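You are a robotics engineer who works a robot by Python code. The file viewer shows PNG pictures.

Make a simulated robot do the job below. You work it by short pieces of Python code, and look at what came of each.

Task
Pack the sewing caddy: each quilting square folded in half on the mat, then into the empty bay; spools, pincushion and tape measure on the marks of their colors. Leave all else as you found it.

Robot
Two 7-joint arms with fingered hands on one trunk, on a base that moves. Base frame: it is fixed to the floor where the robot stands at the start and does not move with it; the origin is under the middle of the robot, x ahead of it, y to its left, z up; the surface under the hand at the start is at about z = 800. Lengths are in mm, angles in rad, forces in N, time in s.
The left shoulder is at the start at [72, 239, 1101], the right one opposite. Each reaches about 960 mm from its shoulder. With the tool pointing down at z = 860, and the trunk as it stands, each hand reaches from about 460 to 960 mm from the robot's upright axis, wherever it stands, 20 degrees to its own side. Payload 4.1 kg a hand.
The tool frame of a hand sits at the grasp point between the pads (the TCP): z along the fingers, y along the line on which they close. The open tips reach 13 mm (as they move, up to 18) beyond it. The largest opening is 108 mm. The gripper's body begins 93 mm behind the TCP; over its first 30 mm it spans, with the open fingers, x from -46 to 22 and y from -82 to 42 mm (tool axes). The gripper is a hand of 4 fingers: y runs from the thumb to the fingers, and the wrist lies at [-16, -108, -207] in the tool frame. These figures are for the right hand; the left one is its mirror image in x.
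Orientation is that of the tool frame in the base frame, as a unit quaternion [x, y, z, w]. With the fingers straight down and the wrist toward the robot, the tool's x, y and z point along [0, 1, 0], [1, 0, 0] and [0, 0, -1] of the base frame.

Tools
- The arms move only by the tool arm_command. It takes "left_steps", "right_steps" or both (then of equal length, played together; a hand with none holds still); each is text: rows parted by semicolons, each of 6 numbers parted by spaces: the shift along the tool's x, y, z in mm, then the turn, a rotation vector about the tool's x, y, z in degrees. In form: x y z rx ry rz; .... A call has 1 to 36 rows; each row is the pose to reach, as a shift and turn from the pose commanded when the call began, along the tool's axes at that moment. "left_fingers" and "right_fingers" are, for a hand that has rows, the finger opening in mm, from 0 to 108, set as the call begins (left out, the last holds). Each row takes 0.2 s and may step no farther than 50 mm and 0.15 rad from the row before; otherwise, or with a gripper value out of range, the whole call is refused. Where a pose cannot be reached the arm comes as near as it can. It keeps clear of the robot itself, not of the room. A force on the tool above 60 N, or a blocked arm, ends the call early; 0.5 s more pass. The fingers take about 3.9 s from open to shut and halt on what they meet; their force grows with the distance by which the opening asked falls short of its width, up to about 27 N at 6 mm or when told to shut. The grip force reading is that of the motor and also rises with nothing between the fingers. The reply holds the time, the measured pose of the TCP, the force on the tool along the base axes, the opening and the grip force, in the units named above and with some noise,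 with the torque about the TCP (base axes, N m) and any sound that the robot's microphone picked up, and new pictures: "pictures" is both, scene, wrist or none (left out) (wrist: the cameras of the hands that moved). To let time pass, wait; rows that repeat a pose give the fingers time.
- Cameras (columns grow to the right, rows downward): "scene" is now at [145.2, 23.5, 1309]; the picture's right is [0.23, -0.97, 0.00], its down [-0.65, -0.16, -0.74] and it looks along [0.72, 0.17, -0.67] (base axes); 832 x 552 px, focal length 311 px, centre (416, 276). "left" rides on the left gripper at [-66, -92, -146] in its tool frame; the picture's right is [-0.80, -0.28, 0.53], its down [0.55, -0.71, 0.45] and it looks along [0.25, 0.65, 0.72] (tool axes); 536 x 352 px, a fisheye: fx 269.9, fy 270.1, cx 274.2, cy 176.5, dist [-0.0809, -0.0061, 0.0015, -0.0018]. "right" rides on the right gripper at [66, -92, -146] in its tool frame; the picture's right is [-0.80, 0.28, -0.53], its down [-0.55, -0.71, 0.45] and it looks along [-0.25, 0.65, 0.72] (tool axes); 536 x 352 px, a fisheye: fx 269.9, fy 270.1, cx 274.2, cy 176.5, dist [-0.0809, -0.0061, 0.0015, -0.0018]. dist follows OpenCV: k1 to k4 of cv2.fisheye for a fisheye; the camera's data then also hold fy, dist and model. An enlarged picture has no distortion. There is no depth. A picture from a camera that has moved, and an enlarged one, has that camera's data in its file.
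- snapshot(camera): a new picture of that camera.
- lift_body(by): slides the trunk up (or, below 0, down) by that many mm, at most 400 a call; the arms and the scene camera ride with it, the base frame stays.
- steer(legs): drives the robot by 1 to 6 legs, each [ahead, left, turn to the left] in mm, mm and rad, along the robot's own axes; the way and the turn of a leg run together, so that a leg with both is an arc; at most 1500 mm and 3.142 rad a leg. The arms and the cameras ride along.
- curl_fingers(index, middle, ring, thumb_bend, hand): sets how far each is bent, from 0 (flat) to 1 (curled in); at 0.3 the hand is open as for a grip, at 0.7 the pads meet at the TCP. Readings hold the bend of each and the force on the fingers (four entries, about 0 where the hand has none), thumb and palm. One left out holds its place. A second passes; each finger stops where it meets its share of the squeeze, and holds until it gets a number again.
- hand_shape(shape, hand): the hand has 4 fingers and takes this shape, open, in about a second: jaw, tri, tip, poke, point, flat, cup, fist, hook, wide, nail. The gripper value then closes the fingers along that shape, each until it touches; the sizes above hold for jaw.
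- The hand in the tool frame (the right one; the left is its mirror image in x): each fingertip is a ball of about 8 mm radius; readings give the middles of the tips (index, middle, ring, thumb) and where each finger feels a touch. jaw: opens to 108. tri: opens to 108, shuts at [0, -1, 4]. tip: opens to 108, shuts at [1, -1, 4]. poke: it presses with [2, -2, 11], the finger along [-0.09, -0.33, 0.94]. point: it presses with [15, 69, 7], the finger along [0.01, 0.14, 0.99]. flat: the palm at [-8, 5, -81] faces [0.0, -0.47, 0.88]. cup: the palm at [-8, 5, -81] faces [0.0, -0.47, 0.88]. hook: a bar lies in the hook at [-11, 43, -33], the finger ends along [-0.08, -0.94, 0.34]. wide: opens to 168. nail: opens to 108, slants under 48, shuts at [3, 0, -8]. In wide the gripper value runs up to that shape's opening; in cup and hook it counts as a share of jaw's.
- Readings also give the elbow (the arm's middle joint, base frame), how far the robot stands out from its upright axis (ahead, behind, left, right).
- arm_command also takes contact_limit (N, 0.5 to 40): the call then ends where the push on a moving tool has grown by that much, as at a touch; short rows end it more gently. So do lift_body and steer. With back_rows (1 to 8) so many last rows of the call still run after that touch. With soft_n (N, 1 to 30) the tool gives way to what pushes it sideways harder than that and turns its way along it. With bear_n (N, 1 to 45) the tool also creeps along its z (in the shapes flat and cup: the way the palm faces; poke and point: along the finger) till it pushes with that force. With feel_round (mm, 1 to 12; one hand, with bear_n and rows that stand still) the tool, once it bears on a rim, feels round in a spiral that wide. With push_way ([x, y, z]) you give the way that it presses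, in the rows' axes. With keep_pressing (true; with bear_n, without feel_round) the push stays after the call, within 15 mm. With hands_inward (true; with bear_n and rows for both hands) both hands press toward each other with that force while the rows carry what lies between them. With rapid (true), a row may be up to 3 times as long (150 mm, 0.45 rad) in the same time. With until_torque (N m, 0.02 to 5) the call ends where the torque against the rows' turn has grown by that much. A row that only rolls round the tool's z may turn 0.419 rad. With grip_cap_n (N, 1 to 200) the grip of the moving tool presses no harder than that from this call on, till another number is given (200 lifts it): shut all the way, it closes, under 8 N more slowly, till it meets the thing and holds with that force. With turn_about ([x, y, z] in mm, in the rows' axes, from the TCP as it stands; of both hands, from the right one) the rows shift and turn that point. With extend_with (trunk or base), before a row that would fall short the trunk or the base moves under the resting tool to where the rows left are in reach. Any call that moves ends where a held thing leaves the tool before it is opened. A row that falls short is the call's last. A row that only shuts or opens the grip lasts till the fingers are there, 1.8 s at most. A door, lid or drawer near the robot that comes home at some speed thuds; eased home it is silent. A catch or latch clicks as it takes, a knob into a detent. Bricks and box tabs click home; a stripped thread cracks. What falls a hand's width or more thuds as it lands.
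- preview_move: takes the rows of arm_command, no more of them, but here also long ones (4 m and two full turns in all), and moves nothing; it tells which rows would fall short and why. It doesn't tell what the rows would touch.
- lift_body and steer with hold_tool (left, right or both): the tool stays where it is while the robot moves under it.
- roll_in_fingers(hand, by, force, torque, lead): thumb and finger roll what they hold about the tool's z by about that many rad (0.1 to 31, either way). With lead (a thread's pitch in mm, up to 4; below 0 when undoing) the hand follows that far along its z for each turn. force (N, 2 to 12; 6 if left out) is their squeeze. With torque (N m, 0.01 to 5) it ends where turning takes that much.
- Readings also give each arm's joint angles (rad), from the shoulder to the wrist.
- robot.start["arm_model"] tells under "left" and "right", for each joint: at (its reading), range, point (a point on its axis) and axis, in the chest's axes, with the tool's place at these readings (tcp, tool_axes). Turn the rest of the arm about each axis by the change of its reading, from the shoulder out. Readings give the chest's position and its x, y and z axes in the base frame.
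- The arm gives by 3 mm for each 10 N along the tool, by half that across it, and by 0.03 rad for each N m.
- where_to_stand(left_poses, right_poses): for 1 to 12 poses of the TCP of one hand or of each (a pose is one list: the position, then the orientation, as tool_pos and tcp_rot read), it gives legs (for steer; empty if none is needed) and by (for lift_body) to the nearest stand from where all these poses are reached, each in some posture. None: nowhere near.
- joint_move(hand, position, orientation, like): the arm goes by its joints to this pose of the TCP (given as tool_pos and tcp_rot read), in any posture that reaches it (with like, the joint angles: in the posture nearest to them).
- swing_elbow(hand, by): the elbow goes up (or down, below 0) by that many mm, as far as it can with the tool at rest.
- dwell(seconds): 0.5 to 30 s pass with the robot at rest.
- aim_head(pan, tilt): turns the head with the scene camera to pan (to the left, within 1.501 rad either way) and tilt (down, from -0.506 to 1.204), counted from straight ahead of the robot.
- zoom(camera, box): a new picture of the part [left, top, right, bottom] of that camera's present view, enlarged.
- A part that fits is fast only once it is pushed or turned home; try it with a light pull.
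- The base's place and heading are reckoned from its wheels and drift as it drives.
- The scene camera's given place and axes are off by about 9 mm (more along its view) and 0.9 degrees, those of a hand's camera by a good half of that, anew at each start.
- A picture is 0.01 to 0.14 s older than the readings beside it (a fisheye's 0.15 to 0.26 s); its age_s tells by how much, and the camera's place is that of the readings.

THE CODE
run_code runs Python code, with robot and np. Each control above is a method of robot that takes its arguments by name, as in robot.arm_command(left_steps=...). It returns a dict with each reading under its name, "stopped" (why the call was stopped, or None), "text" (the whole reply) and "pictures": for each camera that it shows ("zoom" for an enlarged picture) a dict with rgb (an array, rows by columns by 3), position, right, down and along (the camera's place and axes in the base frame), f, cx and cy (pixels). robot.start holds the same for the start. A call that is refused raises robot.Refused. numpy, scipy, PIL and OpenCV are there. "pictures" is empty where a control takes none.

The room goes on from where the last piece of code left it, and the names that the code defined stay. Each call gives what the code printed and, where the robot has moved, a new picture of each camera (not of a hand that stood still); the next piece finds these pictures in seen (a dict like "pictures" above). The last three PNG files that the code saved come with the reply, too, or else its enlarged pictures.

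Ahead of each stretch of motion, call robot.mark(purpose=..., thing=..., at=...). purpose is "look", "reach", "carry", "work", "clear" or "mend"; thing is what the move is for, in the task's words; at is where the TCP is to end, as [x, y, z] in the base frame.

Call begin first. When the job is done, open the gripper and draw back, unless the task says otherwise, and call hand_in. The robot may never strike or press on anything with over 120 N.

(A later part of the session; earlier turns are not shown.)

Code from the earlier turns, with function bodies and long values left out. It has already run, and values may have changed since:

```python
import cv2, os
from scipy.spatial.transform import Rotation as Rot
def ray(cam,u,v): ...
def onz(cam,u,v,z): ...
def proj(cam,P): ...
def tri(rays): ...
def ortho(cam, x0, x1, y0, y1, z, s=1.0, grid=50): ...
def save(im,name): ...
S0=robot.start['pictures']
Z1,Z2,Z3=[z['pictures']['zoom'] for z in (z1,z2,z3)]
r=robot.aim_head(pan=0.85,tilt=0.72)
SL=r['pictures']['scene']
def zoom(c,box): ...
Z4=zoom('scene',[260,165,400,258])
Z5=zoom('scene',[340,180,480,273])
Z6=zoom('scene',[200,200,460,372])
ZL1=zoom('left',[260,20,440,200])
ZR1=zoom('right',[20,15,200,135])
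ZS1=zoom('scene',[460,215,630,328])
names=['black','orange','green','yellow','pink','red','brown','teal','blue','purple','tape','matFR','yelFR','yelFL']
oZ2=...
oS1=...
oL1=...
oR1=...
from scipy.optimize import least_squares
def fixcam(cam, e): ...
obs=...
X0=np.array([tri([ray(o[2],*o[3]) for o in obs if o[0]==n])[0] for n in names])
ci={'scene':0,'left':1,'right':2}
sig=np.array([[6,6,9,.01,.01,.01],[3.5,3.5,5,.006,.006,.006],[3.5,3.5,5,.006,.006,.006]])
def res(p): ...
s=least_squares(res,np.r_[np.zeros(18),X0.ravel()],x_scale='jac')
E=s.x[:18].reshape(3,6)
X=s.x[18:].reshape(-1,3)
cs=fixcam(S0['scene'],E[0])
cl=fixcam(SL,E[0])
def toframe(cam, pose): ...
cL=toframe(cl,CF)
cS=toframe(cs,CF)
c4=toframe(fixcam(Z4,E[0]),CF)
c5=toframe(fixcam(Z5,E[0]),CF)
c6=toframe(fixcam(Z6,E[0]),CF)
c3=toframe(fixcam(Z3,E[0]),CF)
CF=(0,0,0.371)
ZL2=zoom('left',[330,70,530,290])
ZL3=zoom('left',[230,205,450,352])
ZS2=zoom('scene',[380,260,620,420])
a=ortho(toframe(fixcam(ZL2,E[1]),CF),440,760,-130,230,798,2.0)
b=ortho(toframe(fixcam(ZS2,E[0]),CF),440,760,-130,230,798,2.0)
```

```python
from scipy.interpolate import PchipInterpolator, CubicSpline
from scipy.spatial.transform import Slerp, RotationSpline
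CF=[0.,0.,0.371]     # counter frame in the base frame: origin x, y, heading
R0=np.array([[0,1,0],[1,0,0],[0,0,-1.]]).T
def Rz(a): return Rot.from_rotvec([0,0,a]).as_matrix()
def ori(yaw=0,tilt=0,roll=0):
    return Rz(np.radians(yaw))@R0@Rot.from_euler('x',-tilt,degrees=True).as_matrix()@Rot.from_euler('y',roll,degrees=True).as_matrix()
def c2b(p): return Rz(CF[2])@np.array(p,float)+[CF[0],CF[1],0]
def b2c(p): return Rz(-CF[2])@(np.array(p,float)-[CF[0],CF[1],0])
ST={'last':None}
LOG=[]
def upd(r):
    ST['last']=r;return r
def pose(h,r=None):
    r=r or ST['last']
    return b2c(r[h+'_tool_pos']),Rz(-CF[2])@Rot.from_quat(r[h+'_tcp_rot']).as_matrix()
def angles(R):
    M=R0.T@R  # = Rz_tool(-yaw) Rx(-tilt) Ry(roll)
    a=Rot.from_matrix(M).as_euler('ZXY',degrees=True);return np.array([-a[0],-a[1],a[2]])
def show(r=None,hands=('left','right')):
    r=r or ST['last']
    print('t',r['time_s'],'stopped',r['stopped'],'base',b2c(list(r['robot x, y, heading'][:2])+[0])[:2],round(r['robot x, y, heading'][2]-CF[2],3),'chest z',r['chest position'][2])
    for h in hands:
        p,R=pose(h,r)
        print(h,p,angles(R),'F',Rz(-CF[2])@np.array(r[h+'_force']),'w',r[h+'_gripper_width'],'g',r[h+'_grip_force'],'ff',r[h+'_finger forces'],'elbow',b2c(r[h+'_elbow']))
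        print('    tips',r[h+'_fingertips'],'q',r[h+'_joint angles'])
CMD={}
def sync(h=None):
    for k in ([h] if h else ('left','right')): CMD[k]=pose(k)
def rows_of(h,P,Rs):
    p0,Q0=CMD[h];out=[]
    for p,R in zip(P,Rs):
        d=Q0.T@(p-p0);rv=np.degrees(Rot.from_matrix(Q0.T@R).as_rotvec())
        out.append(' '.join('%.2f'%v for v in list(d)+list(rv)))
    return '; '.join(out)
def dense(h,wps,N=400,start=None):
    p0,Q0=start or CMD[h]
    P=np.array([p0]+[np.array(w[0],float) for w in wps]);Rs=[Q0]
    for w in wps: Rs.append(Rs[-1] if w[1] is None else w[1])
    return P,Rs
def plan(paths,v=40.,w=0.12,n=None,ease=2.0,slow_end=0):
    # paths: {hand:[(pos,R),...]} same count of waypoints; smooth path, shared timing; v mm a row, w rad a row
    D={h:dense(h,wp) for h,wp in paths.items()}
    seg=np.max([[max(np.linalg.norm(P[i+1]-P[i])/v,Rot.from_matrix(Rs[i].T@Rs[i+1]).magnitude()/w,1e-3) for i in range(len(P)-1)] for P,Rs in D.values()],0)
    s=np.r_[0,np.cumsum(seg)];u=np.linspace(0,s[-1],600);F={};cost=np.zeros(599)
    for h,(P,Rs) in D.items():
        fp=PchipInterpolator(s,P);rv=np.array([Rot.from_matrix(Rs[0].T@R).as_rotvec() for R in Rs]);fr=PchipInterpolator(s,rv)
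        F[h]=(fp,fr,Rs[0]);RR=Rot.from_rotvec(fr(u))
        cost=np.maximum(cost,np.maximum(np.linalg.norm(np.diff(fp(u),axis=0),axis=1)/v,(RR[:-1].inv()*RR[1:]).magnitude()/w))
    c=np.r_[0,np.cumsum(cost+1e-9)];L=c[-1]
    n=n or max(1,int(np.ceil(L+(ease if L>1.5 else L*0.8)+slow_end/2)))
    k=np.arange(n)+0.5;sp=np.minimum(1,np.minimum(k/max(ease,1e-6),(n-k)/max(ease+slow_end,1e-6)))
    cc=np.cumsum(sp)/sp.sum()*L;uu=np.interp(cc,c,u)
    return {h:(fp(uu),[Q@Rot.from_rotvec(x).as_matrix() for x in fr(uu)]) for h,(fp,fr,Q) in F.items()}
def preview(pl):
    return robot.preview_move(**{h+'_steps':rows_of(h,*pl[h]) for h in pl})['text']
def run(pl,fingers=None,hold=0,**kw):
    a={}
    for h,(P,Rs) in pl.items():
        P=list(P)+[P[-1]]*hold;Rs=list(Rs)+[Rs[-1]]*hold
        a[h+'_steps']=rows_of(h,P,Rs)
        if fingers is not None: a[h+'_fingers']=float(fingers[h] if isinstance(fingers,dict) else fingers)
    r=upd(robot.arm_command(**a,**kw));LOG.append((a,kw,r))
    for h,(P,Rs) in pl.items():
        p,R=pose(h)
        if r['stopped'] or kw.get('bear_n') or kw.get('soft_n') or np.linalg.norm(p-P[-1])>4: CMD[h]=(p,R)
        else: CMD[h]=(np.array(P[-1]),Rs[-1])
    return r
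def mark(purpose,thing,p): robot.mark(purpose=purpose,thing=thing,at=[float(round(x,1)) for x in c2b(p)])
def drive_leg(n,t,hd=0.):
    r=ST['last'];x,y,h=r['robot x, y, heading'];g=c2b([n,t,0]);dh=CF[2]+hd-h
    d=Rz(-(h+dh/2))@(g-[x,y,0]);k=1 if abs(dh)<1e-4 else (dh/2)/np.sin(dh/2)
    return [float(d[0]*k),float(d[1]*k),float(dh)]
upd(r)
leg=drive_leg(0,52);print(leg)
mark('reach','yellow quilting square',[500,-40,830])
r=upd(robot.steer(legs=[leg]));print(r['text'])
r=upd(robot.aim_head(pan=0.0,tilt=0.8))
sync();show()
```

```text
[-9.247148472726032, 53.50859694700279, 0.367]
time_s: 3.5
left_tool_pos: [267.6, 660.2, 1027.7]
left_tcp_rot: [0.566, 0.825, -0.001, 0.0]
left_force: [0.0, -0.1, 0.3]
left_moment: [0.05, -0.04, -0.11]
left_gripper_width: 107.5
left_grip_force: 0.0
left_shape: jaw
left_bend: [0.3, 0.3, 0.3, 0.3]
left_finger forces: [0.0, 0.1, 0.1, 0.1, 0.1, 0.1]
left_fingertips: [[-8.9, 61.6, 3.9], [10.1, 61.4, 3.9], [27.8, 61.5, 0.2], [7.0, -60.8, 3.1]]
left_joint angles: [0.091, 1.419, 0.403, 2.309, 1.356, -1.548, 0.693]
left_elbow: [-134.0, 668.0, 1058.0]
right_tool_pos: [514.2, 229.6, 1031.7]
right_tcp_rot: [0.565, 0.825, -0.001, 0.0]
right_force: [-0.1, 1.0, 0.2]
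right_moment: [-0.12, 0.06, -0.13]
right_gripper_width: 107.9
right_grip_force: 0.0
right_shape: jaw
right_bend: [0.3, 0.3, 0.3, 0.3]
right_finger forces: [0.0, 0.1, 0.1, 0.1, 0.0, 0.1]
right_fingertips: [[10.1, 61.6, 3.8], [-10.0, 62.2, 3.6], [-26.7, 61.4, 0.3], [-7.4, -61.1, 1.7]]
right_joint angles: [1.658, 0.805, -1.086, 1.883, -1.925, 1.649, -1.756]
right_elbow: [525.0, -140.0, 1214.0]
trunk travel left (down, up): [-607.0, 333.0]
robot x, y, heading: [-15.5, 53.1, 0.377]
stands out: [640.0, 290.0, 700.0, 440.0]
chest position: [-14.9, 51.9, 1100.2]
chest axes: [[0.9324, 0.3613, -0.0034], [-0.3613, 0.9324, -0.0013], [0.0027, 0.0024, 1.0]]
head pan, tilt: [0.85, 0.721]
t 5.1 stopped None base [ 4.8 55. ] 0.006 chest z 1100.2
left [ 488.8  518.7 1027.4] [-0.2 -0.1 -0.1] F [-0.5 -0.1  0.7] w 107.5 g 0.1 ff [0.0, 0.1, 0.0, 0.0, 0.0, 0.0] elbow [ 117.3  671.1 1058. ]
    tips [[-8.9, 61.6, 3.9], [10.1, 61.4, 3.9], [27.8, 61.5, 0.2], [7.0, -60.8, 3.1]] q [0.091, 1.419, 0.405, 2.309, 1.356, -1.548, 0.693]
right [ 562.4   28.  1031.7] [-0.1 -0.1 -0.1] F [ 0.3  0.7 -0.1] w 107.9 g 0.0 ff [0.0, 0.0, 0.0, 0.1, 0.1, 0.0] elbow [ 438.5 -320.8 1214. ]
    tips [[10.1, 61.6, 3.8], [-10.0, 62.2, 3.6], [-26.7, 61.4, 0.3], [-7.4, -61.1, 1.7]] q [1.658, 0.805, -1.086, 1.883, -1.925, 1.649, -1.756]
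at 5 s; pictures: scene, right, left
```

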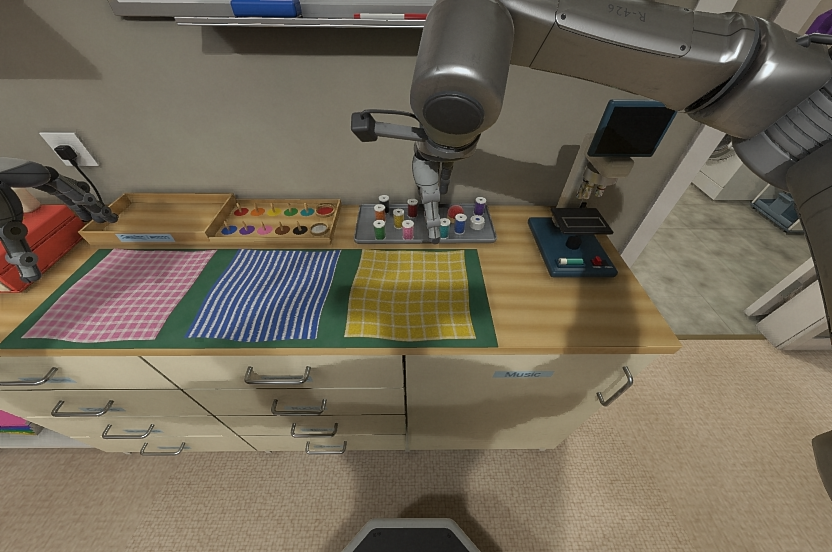

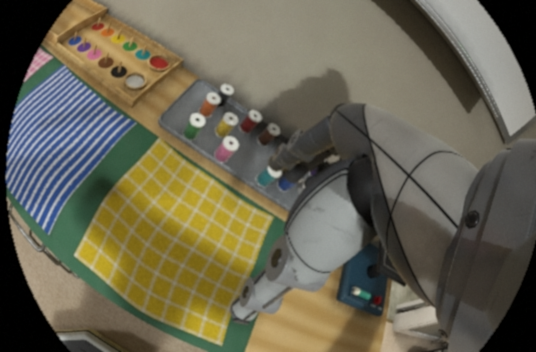

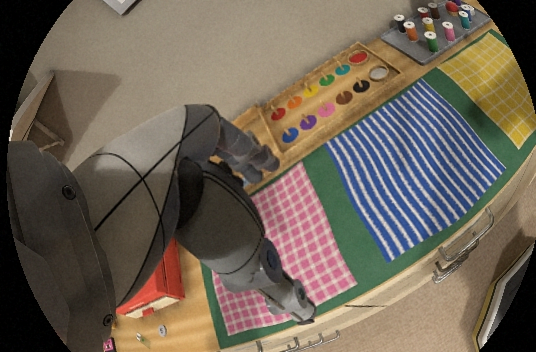

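```python
S1=dict(seen)
ZA=zoom('scene',[330,235,510,355])
ZB=zoom('scene',[210,180,350,273])
ZC=zoom('scene',[350,175,500,275])
ZD=zoom('left',[255,30,415,160])
ZE=zoom('right',[50,10,300,200])
mark('reach','yellow quilting square',[500,-40,830])
r=upd(robot.hand_shape(shape='tip',hand='left'))
r=upd(robot.hand_shape(shape='tip',hand='right'))
show()
save(ortho(toframe(fixcam(ZA,E[0]),CF),440,760,-130,230,798,2.0),'o1.png')
save(zoom('scene',[340,110,540,250])['rgb'],'a.png')
save(zoom('scene',[0,150,200,290])['rgb'],'b.png')
```

```text
t 7.0 stopped None base [ 4.8 55. ] 0.006 chest z 1100.2
left [ 488.8  518.7 1027.5] [-0.2 -0.1 -0.1] F [-0.5 -0.1  0.7] w 105.6 g 0.2 ff [0.0, 0.1, 0.0, 0.0, 0.1, 0.1] elbow [ 117.3  671.1 1058. ]
    tips [[0.6, 61.0, 3.3], [10.3, -3.5, -51.4], [27.4, -8.6, -60.4], [7.0, -60.8, 3.1]] q [0.091, 1.419, 0.405, 2.309, 1.356, -1.548, 0.693]
right [ 562.3   27.9 1031.8] [-0.1 -0.1 -0.1] F [ 0.2  0.8 -0.1] w 99.8 g 0.1 ff [0.0, 0.0, 0.0, 0.1, 0.0, 0.0] elbow [ 438.5 -320.8 1214. ]
    tips [[0.8, 61.9, 3.1], [-9.4, -4.9, -49.2], [-27.1, -7.9, -54.5], [-7.4, -61.1, 1.7]] q [1.658, 0.805, -1.086, 1.883, -1.925, 1.649, -1.756]
at 8 s; pictures: scene, right, o1.png, a.png, b.png
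```

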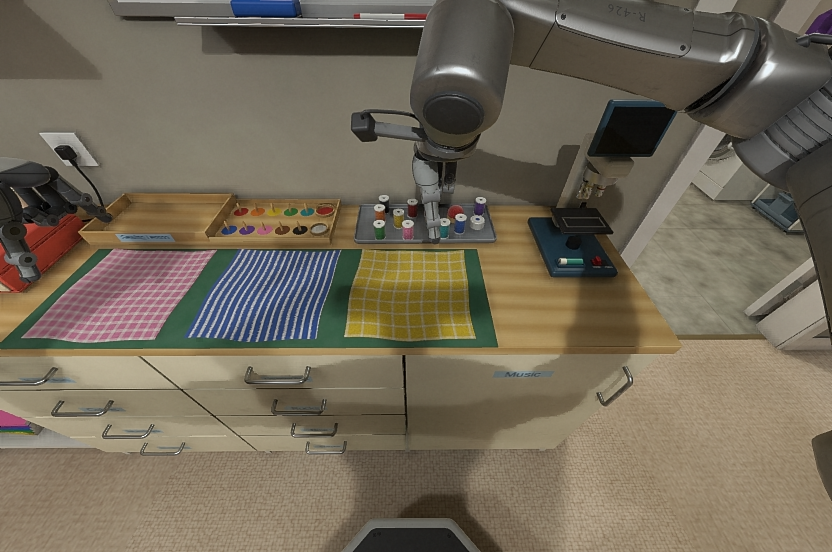

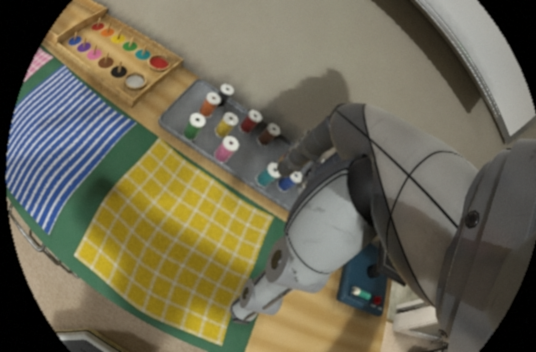

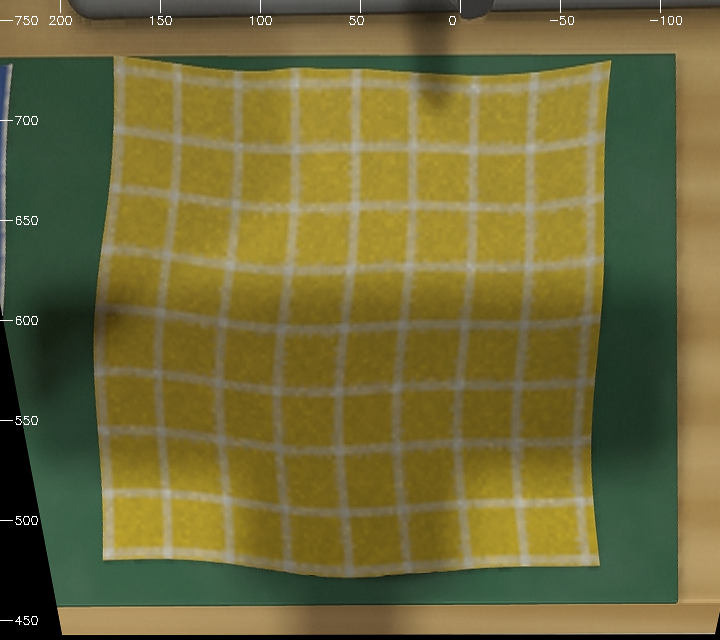

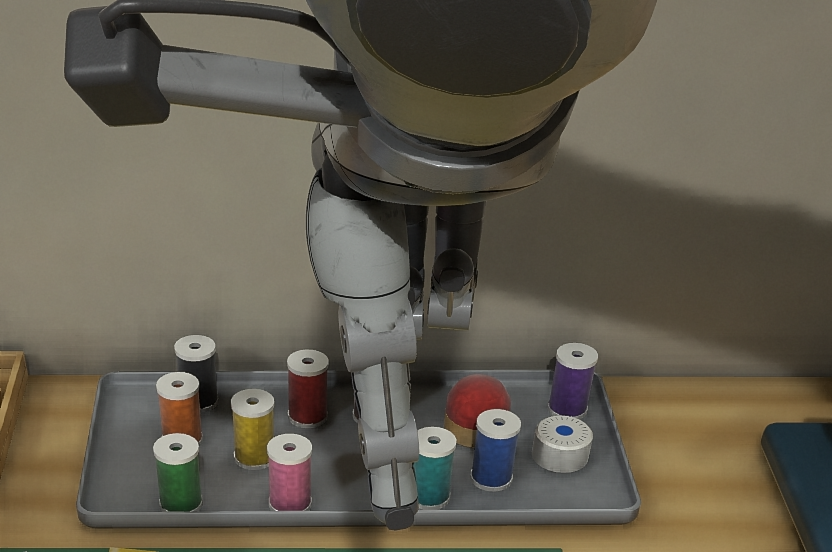

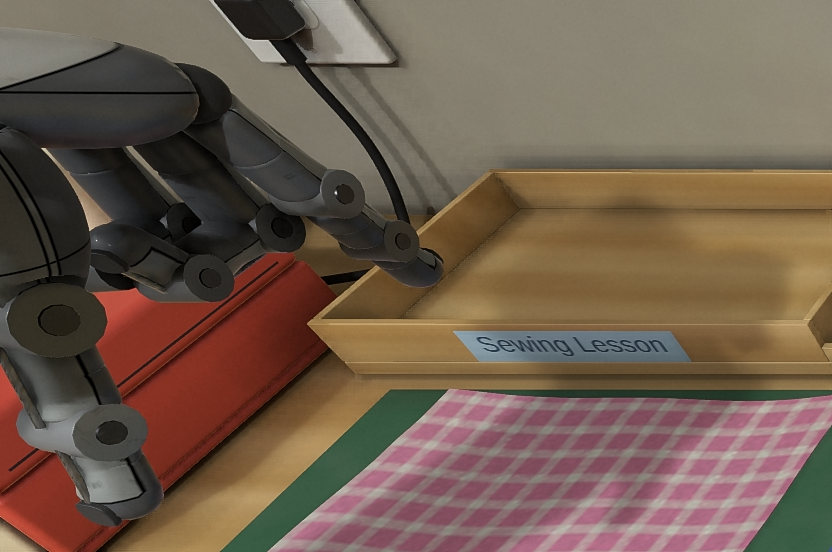

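```python
sync()
pl=plan({'left':[((500,330,930),ori()),((509,160,832),ori())],'right':[((530,-35,930),ori()),((509,-52,832),ori())]},v=42)
print(len(pl['left'][0]));print(preview(pl))
pl2=plan({'left':[((500,330,930),ori()),((509,160,812),ori()),((600,160,925),ori()),((710,160,820),ori())],'right':[((530,-35,930),ori()),((509,-52,812),ori()),((600,-52,925),ori()),((710,-52,820),ori())]},v=42)
print(preview(pl2))
```

```text
12
left hand would fall short: row 9, 10, 11, 12 (row 9: joint 1, 2 at its end (1 is at the shoulder); short by 17.0 mm and 0.0 rad; another posture of the arm reaches the last pose; with extend_with the robot looks for a place from which the rows are in reach)
left fingertips at the last pose, as now bent (base frame): [[473.0, 355.0, 830.0], [408.0, 340.0, 884.0], [398.0, 355.0, 893.0], [356.0, 317.0, 831.0]]
right fingertips at the last pose, as now bent (base frame): [[549.0, 157.0, 830.0], [493.0, 124.0, 884.0], [495.0, 107.0, 893.0], [438.0, 106.0, 831.0]]
left hand would fall short: row 9, 10, 11, 12, 13, 14, 15, 16, 17, 18, 19, 20 (row 9: joint 1, 2 at its end (1 is at the shoulder); short by 14.0 mm and 0.0 rad; another posture of the arm reaches the last pose; with extend_with the robot looks for a place from which the rows are in reach)
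left fingertips at the last pose, as now bent (base frame): [[660.0, 428.0, 818.0], [596.0, 413.0, 872.0], [586.0, 428.0, 881.0], [544.0, 390.0, 819.0]]
right fingertips at the last pose, as now bent (base frame): [[737.0, 230.0, 818.0], [680.0, 197.0, 872.0], [682.0, 180.0, 881.0], [626.0, 179.0, 819.0]]
at 11 s; pictures: scene
```

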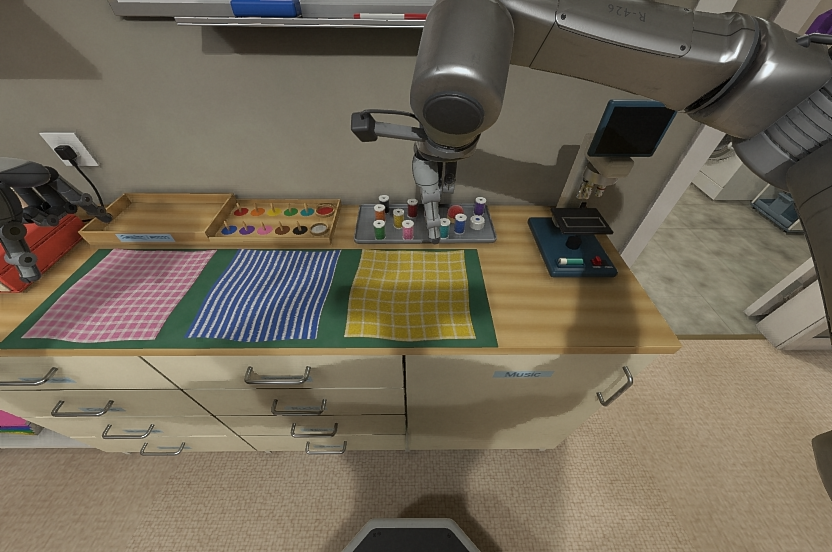

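```python
AM=robot.start['arm_model']
def chest(r=None,stand=None,dz=0):
    r=r or ST['last']
    A=np.array(r['chest axes']).T
    p=b2c(r['chest position']);Q=Rz(-CF[2])@A
    if stand is not None:
        p=np.array([stand[0]+3,stand[1],p[2]]);Q=np.eye(3)
    return p+[0,0,dz],Q
def _rot(a,t):
    K=np.array([[0,-a[2],a[1]],[a[2],0,-a[0]],[-a[1],a[0],0]]);return np.eye(3)+np.sin(t)*K+(1-np.cos(t))*K@K
AMn={h:dict(at=np.array(m['at']),pt=np.array(m['point']),ax=np.array(m['axis'])/np.linalg.norm(m['axis'],axis=1)[:,None],tcp=np.array(m['tcp']),T=Rot.from_matrix(np.array(m['tool_axes']).T).as_matrix(),rg=np.array(m['range'])) for h,m in AM.items()}
def fk(h,q,ch):
    m=AMn[h];R=ch[1].copy();t=ch[0].copy();pts=[];axs=[]
    for i in range(7):
        pts.append(R@m['pt'][i]+t);axs.append(R@m['ax'][i])
        Q=_rot(m['ax'][i],q[i]-m['at'][i]);t=t+R@(m['pt'][i]-Q@m['pt'][i]);R=R@Q
    return R@m['tcp']+t,R@m['T'],np.array(pts),np.array(axs)
def ik(h,p,R,q0,ch,it=60,null=0.0):
    q=np.array(q0,float);rg=AMn[h]['rg']
    for k in range(it):
        P,Q,pts,axs=fk(h,q,ch)
        e=np.r_[(p-P)/300,Rot.from_matrix(R@Q.T).as_rotvec()]
        if np.linalg.norm(e)<2e-4 and (null==0 or k>25):break
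        J=np.vstack([np.cross(axs,P-pts).T/300,axs.T])
        Ji=J.T@np.linalg.inv(J@J.T+1e-3*np.eye(6));dq=Ji@e
        if null and k<25:
            u=(q-rg.mean(1))/(rg[:,1]-rg[:,0])*2;dq+=(np.eye(7)-Ji@J)@(-null*u**5)
        dq*=min(1,0.3/np.abs(dq).max());q=np.clip(q+dq,rg[:,0],rg[:,1])
    return q,np.linalg.norm(e),pts
def margin(h,q): rg=AMn[h]['rg'];return np.minimum(q-rg[:,0],rg[:,1]-q)
ch=chest()
for h in('left','right'):
    P,Q,pts,_=fk(h,ST['last'][h+'_joint angles'],ch);print(P,pose(h)[0],pts[3])
rng=np.random.default_rng(0)
def sols(h,p,R,ch,N=60,null=0.3):
    rg=AMn[h]['rg'];out=[]
    for i in range(N):
        q,e,pts=ik(h,np.array(p,float),R,rng.uniform(rg[:,0],rg[:,1]),ch,80,null)
        if e<1e-3 and not any(np.abs(q-o[0]).max()<0.35 for o in out): out.append((q,pts[3]))
    return sorted(out,key=lambda o:-margin(h,o[0]).min())
for h,p in(('left',(509,160,832)),('right',(509,-52,832))):
    for q,el in sols(h,p,ori(),ch)[:12]: print(h,q.round(2).tolist(),el,margin(h,q).min().round(2))
```

```text
[ 485.4  516.9 1030.5] [ 488.8  518.7 1027.5] [ 117.1  670.8 1058.1]
[ 558.8   25.8 1033.7] [ 562.3   27.9 1031.8] [ 438.3 -320.9 1213.6]
left [1.99, 0.76, -2.09, 2.19, -2.23, 1.0, -1.03] [ 421.2  383.7 1298.8] 0.32
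left [1.49, 0.94, -1.49, 2.21, -2.26, 1.38, -1.43] [ 417.9  487.7 1156.3] 0.31
left [1.09, 0.89, -1.02, 2.22, -2.36, 1.64, -1.72] [ 394.8  509.8 1034.2] 0.29
left [0.95, 0.85, -1.21, 2.46, 0.52, -1.75, 1.64] [373.9 510.6 977.6] 0.05
left [1.4, 0.97, -1.72, 2.48, 0.58, -1.46, 1.99] [ 407.5  506.7 1124.4] 0.04
left [0.33, -0.4, -0.24, 2.23, -0.53, -1.92, -0.0] [199.3 127.1 775.9] 0.0
left [0.31, -0.4, 0.14, 2.41, 2.75, 1.94, 2.79] [196.5 138.6 769.4] 0.0
right [1.71, 0.89, -1.75, 2.19, -2.23, 1.22, -1.27] [ 424.8 -346.7 1220.2] 0.32
right [1.23, 0.91, -1.18, 2.21, -2.32, 1.55, -1.62] [ 406.4 -399.5 1077.1] 0.3
right [0.98, 0.85, -1.24, 2.46, 0.53, -1.74, 1.66] [ 378.2 -404.3  985.4] 0.06
right [1.45, 0.96, -1.78, 2.47, 0.59, -1.43, 2.03] [ 411.3 -394.8 1138. ] 0.04
right [0.64, 0.54, -0.85, 2.41, 0.31, -1.99, 1.23] [ 324.4 -338.   846.7] 0.01
right [0.3, -0.4, 0.12, 2.4, 2.75, 1.94, 2.8] [195.7 -34.2 769.4] 0.0
at 11 s; pictures: none, as the robot has not moved
```

```python
q0=np.array(ST['last']['left_joint angles'])
tgt=np.array([505,230,950.])
qg,e,pts=ik('left',tgt,ori(),[1.45,0.92,-1.35,2.15,-2.25,1.5,-1.55],ch);print(qg.round(2).tolist(),e,pts[3])
for s_ in np.linspace(0,1,11):
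    P,Q,pts,_=fk('left',q0+(qg-q0)*s_,ch);print(P,pts[3],pts[5])
```

```text
[1.52, 1.26, -1.24, 2.26, -1.97, 1.38, -1.74] 1.570058223626599e-05 [ 337.4  569.7 1204.9]
[ 485.4  516.9 1030.5] [ 117.1  670.8 1058.1] [ 376.6  533.5 1237.2]
[ 566.4  506.8 1095.5] [ 145.3  666.6 1055.6] [ 386.   511.4 1244.7]
[ 615.7  472.9 1183.3] [ 173.9  660.8 1057.2] [ 391.8  482.5 1251.1]
[ 623.8  408.  1272.7] [ 202.2  653.4 1063. ] [ 393.9  448.2 1254.8]
[ 590.5  315.6 1335.8] [ 229.5  644.6 1072.8] [ 392.7  410.5 1254.1]
[ 527.6  211.6 1347.9] [ 255.1  634.5 1086.6] [ 389.3  371.9 1248. ]
[ 458.   121.3 1297.8] [ 278.4  623.1 1104.1] [ 385.1  335.  1236.1]
[ 409.2   70.9 1196.6] [ 298.8  610.7 1125.2] [ 382.   302.3 1219. ]
[ 402.    76.5 1077.3] [ 315.8  597.6 1149.3] [ 382.   275.9 1198.3]
[439.8 136.2 983.2] [ 328.7  583.8 1176.1] [ 386.6  257.  1176.5]
[505. 230. 950.] [ 337.4  569.7 1204.9] [ 396.8  246.2 1157. ]
at 11 s; pictures: none, as the robot has not moved
```

```python
sync()
mark('reach','yellow quilting square',[509,-52,834])
r=run(plan({'right':[((530,-35,930),ori()),((509,-52,834),ori())]},v=42),fingers=36)
show(hands=['right'])
def quat(R): return Rot.from_matrix(Rz(CF[2])@R).as_quat().tolist()
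tgt=np.array([505,215,930.])
qg,e,pts=ik('left',tgt,ori(),[1.45,0.92,-1.35,2.15,-2.25,1.5,-1.55],chest())
mark('reach','yellow quilting square',[509,160,834])
try:
    r=upd(robot.joint_move(hand='left',position=c2b(tgt).tolist(),orientation=quat(ori()),like=qg.tolist()))
    print(r['text'][:300]);show();sync('left')
except robot.Refused as ex: print('refused',ex)
```

```text
t 13.5 stopped None base [ 4.8 55. ] 0.006 chest z 1100.2
right [508.7 -53.3 834.7] [-0.1 -0.1 -0.1] F [-0.7  0.8 -0.2] w 35.5 g 0.1 ff [0.1, 0.0, 0.1, 0.0, 0.0, 0.0] elbow [ 409.7 -397.6 1103. ]
    tips [[0.6, 26.0, 4.3], [-9.9, -4.7, -50.3], [-27.1, -5.9, -60.5], [-1.7, -26.1, 3.0]] q [1.309, 0.932, -1.265, 2.22, -2.293, 1.511, -1.557]
time_s: 18.9
left_tool_pos: [392.3, 383.0, 930.0]
left_tcp_rot: [0.564, 0.826, 0.0, 0.001]
left_force: [-0.2, 1.1, 1.0]
left_moment: [-0.28, -0.04, -0.26]
left_gripper_width: 105.5
left_grip_force: 0.1
left_shape: tip
left_bend: [0.3, 0.93, 0.95, 0.31]
left_finger forces: [0.0, 0.0, 0.0, 0.0, 0.0, 0
t 18.9 stopped None base [ 4.8 55. ] 0.006 chest z 1100.9
left [504.5 214.7 930. ] [ 0.1  0.1 -0.1] F [0.2 1.1 1. ] w 105.5 g 0.1 ff [0.0, 0.0, 0.0, 0.0, 0.0, 0.0] elbow [ 355.2  557.1 1193. ]
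    tips [[0.6, 61.0, 3.3], [10.3, -3.5, -51.4], [27.4, -8.6, -60.4], [7.0, -60.8, 3.1]] q [1.491, 1.199, -1.246, 2.281, -2.028, 1.414, -1.669]
right [508.4 -53.7 834.8] [-0.1 -0.1 -0.1] F [-0.4 -0.  -0.7] w 35.5 g 0.1 ff [0.0, 0.0, 0.0, 0.0, 0.1, 0.0] elbow [ 409.7 -397.6 1104. ]
    tips [[0.6, 26.0, 4.3], [-9.9, -4.7, -50.3], [-27.1, -5.9, -60.5], [-1.7, -26.1, 3.0]] q [1.309, 0.93, -1.265, 2.222, -2.295, 1.515, -1.553]
at 19 s; pictures: scene, right, left
```

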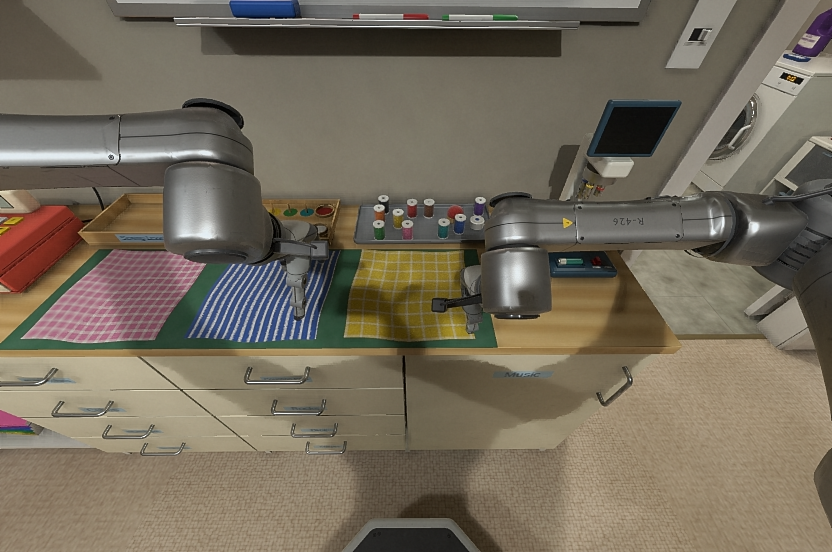

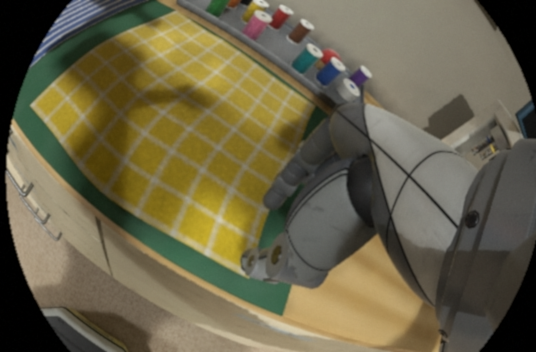

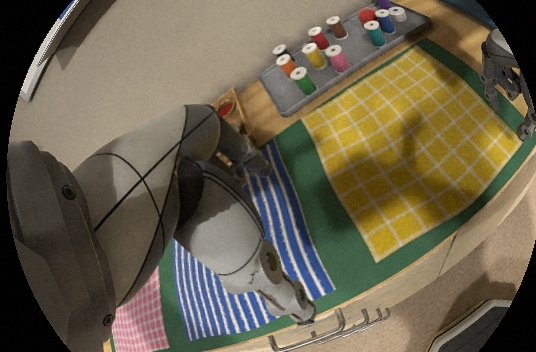

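```python
S2=dict(seen)
sync()
mark('reach','yellow quilting square',[509,160,820])
pl=plan({'left':[((508,172,870),ori()),((509,160,820),ori())],'right':[((509,-52,830),ori()),((509,-52,820),ori())]},v=35)
r=run(pl,fingers=36,hold=3)
show()
def cc(cam,h): return toframe(fixcam(cam,E[ci[h]]),CF)
def tips(h,r=None):
    r=r or ST['last'];p,R=pose(h,r);return np.array(r[h+'_fingertips'])@R.T+p
def overlay(cam,h,pts,col=(255,0,255)):
    im=cam['rgb'].copy()
    for u,v in proj(cc(cam,h),pts): cv2.circle(im,(int(round(u)),int(round(v))),2,col,-1)
    return im
T=np.vstack([tips('left')[[0,3]],tips('right')[[0,3]]]);print(T)
z=zoom('scene',[320,260,500,380]);save(overlay(z,'scene',T),'a.png')
z=zoom('left',[240,150,380,310]);save(overlay(z,'left',T),'b.png')
z=zoom('right',[170,150,310,310]);save(overlay(z,'right',T),'c.png')
```

```text
t 21.9 stopped None base [ 4.8 55. ] 0.006 chest z 1100.9
left [508.9 159.8 819.9] [ 0.1  0.1 -0.1] F [-1.7  0.8  0.4] w 34.4 g 0.0 ff [0.0, 0.0, 0.0, 0.0, 0.1, 0.0] elbow [ 413.7  497.9 1115. ]
    tips [[-1.0, 24.4, 3.1], [9.1, -4.7, -51.3], [27.4, -8.6, -60.4], [3.0, -26.5, 2.3]] q [1.349, 0.934, -1.361, 2.22, -2.32, 1.459, -1.494]
right [508.6 -51.6 820. ] [-0.1 -0.1 -0.1] F [0.  0.  0.4] w 35.5 g 0.1 ff [0.0, 0.0, 0.0, 0.0, 0.0, 0.0] elbow [ 411.2 -393.9 1094. ]
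    tips [[0.6, 26.0, 4.3], [-9.9, -4.7, -50.3], [-27.1, -5.9, -60.5], [-1.7, -26.1, 3.0]] q [1.288, 0.913, -1.285, 2.215, -2.33, 1.51, -1.543]
[[533.3 158.8 816.8]
 [482.3 162.7 817.6]
 [534.6 -51.  815.7]
 [482.5 -53.3 817. ]]
at 22 s; pictures: scene, right, left, a.png, b.png, c.png
```

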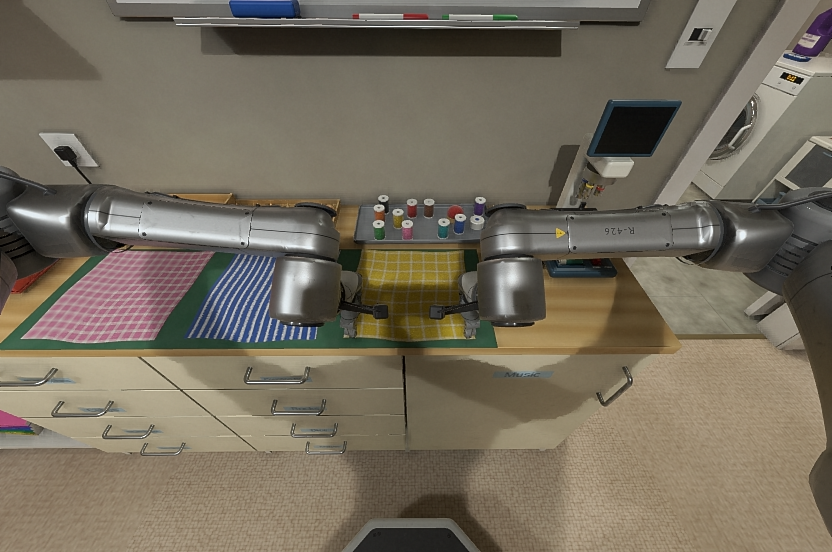

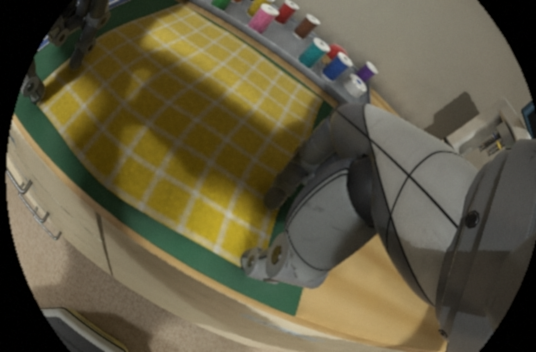

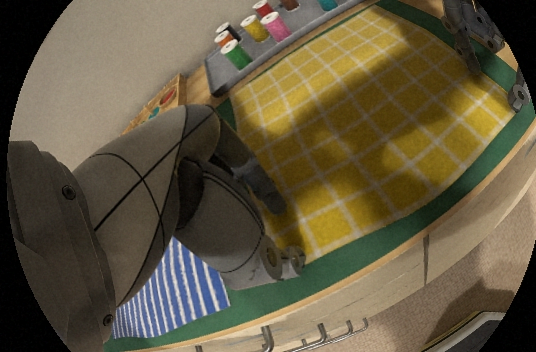

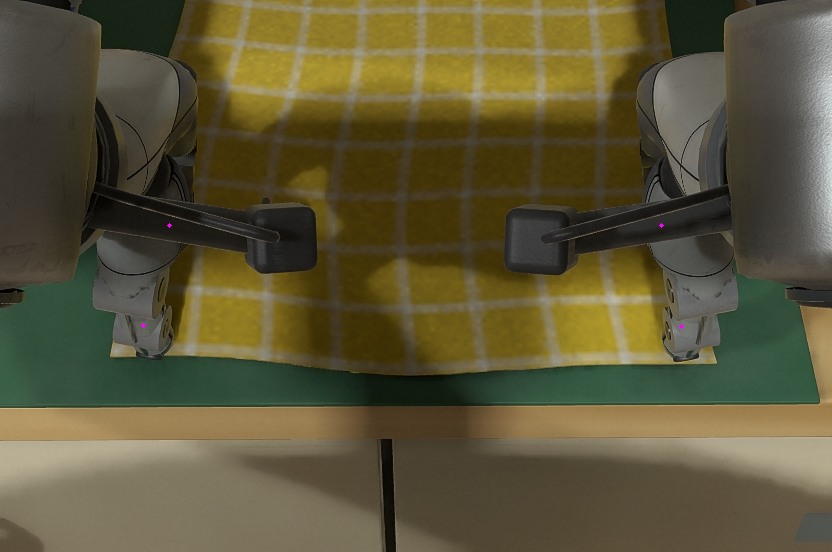

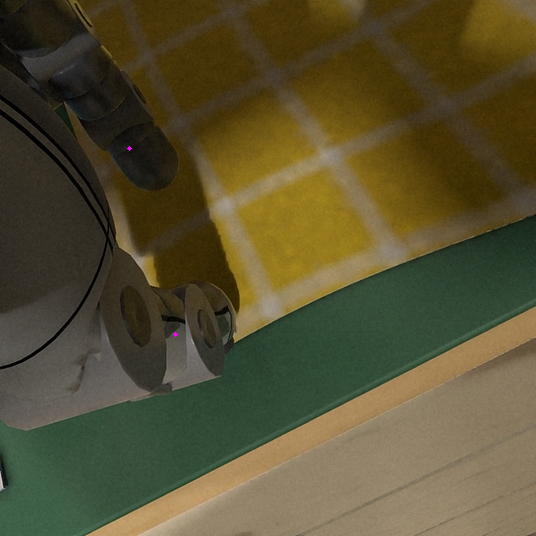

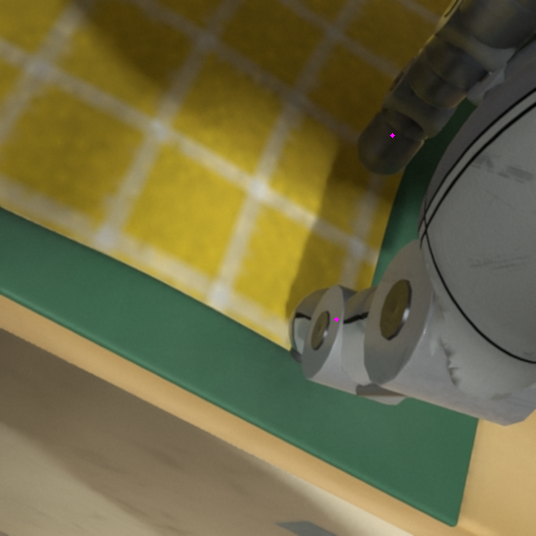

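```python
mark('work','yellow quilting square',[515,160,811])
pl=plan({'left':[((515,160,815),ori())],'right':[((515,-52,815),ori())]},n=2)
r=run(pl,hold=5,bear_n=4)
show();print(r['text'][-400:])
T=np.vstack([tips('left')[[0,3]],tips('right')[[0,3]]]);print(T)
Pa=zoom('scene',[320,260,500,380]);save(overlay(Pa,'scene',T),'a.png')
Pb=zoom('left',[240,150,380,310]);save(overlay(Pb,'left',T),'b.png')
Pc=zoom('right',[170,150,310,310]);save(overlay(Pc,'right',T),'c.png')
```

```text
t 23.9 stopped None base [ 4.8 55. ] 0.006 chest z 1100.9
left [515.2 159.5 816.1] [ 0.1  0.1 -0.1] F [-3.6 -0.3  1. ] w 39.1 g 2.8 ff [0.0, 0.0, 0.0, 0.0, 0.0, 0.0] elbow [ 413.7  497.9 1112. ]
    tips [[0.0, 26.6, 4.3], [9.1, -4.7, -51.3], [27.4, -8.6, -60.4], [3.0, -26.5, 2.3]] q [1.344, 0.93, -1.367, 2.197, -2.325, 1.442, -1.508]
right [514.6 -51.  816.4] [-0.1 -0.1 -0.1] F [-2.5  2.5  2.2] w 35.5 g 0.1 ff [2.0, 0.0, 0.0, 0.1, 0.0, 0.0] elbow [ 411.2 -393.9 1092. ]
    tips [[0.0, 23.5, 3.9], [-9.9, -4.7, -50.3], [-27.1, -5.9, -60.5], [-1.9, -24.2, 2.7]] q [1.283, 0.909, -1.288, 2.192, -2.337, 1.492, -1.555]
ow a turn about the tool's z of: [1.047, -5.061]
right joints allow a turn about the tool's z of: [5.061, -1.047]
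trunk travel left (down, up): [-607.0, 333.0]
robot x, y, heading: [-15.5, 53.0, 0.377]
stands out: [570.0, 290.0, 520.0, 510.0]
chest position: [-14.1, 50.7, 1100.9]
chest axes: [[0.9325, 0.3612, -0.0036], [-0.3612, 0.9325, -0.0001], [0.0033, 0.0013, 1.0]]
head pan, tilt: [0.0, 0.799]
[[541.8 159.5 811.8]
 [488.7 162.4 813.8]
 [538.1 -51.1 812.5]
 [490.4 -52.9 813.7]]
at 24 s; pictures: scene, right, left, a.png, b.png, c.png
```

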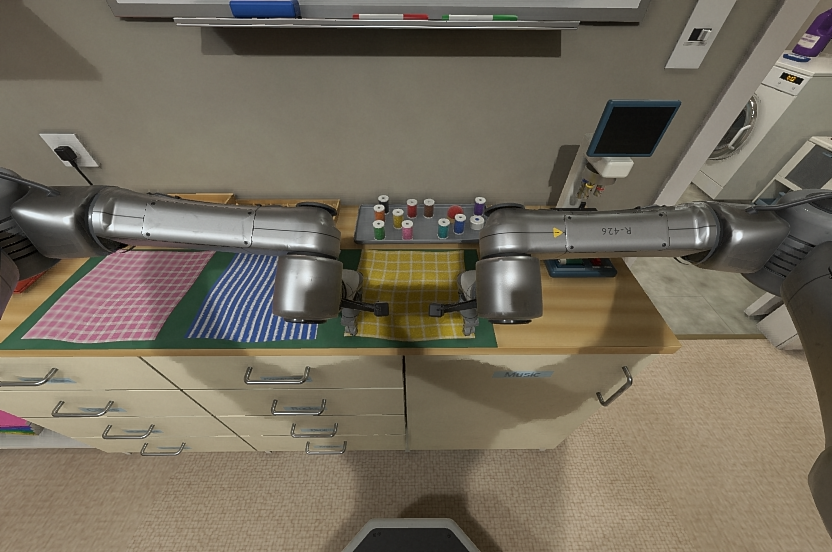

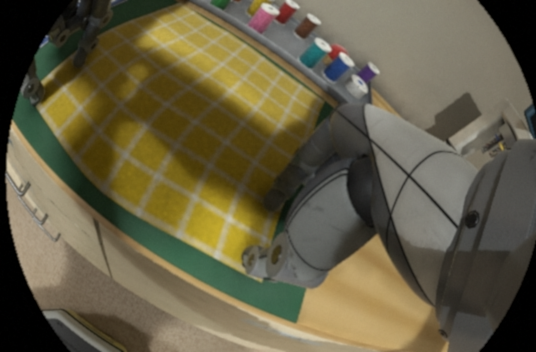

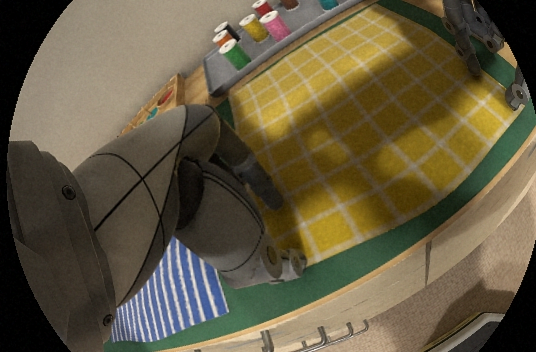

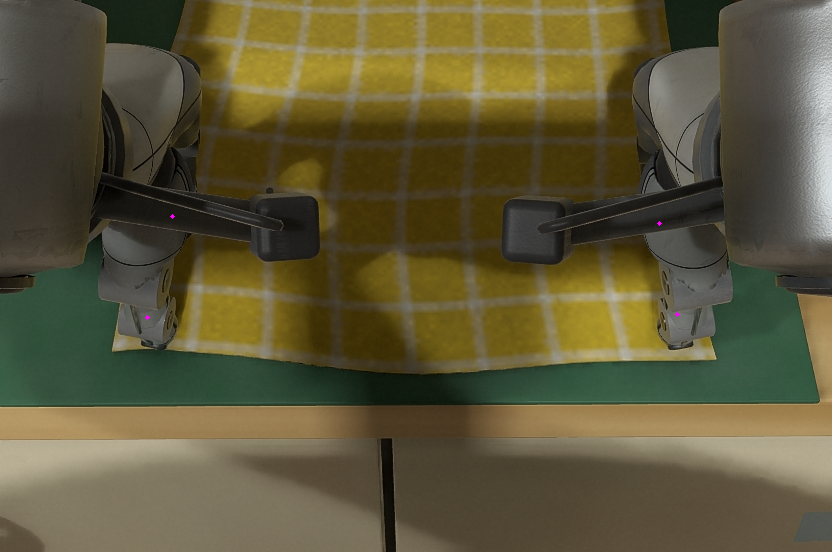

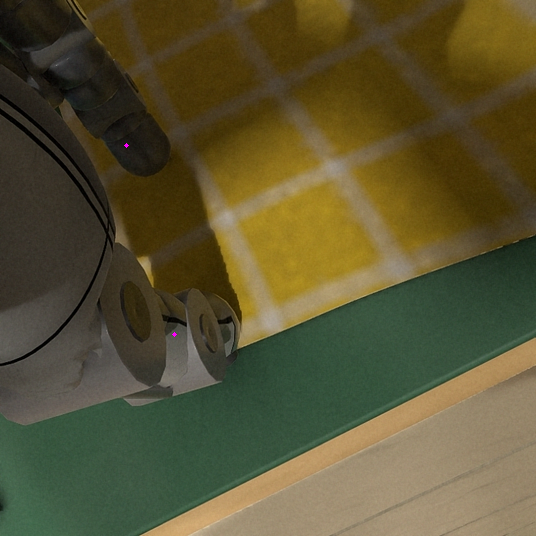

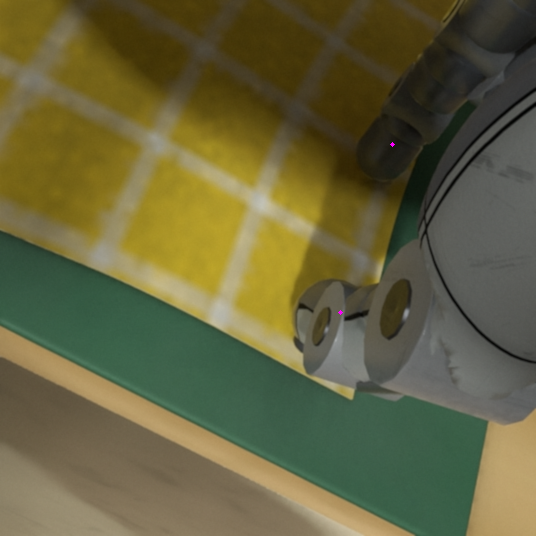

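```python
Ptouch=(Pa,Pb,Pc,r)
mark('work','yellow quilting square',[515,160,814])
pl={h:([CMD[h][0]],[CMD[h][1]]) for h in('left','right')}
r=run(pl,fingers=0,hold=3,bear_n=4)
show()
T=np.vstack([tips('left')[[0,3]],tips('right')[[0,3]]]);print(T)
def views():
    a=zoom('scene',[320,240,500,360]);save(a['rgb'],'a.png')
    b=zoom('left',[240,170,360,300]);c=zoom('right',[190,170,310,300])
    f=lambda im:np.clip(255*(im/255.)**0.65,0,255).astype(np.uint8)
    save(np.hstack([f(b['rgb']),f(c['rgb'])]),'b.png');return a,b,c
V=views()
```

```text
t 24.8 stopped stopped in row 1 (left hand): the held thing left the tool; the commanded pose is now the measured one base [ 4.8 55. ] 0.006 chest z 1101.0
left [514.7 159.9 815.9] [ 0.1  0.1 -0.2] F [-0.4  0.1  1.5] w 28.3 g 0.1 ff [0.1, 0.1, 0.0, 0.1, 0.1, 0.0] elbow [ 413.7  497.9 1112. ]
    tips [[-0.7, 11.4, 4.3], [9.1, -4.7, -51.3], [27.4, -8.6, -60.4], [0.1, -15.3, 2.4]] q [1.342, 0.932, -1.367, 2.201, -2.328, 1.442, -1.506]
right [515.3 -51.3 817.1] [-0.2  0.2 -0. ] F [-0.2  0.4  1. ] w 15.6 g 0.0 ff [2.2, 0.0, 0.1, 0.1, 0.0, 0.0] elbow [ 411.2 -393.9 1092. ]
    tips [[-0.1, 15.4, 5.4], [-9.9, -4.7, -50.3], [-27.1, -5.9, -60.5], [-1.0, -18.4, 3.2]] q [1.285, 0.909, -1.288, 2.194, -2.342, 1.494, -1.553]
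[[526.1 159.2 811.6]
 [499.4 159.9 813.5]
 [530.7 -51.4 811.7]
 [496.9 -52.2 813.8]]
at 26 s; pictures: scene, right, left, a.png, b.png
```

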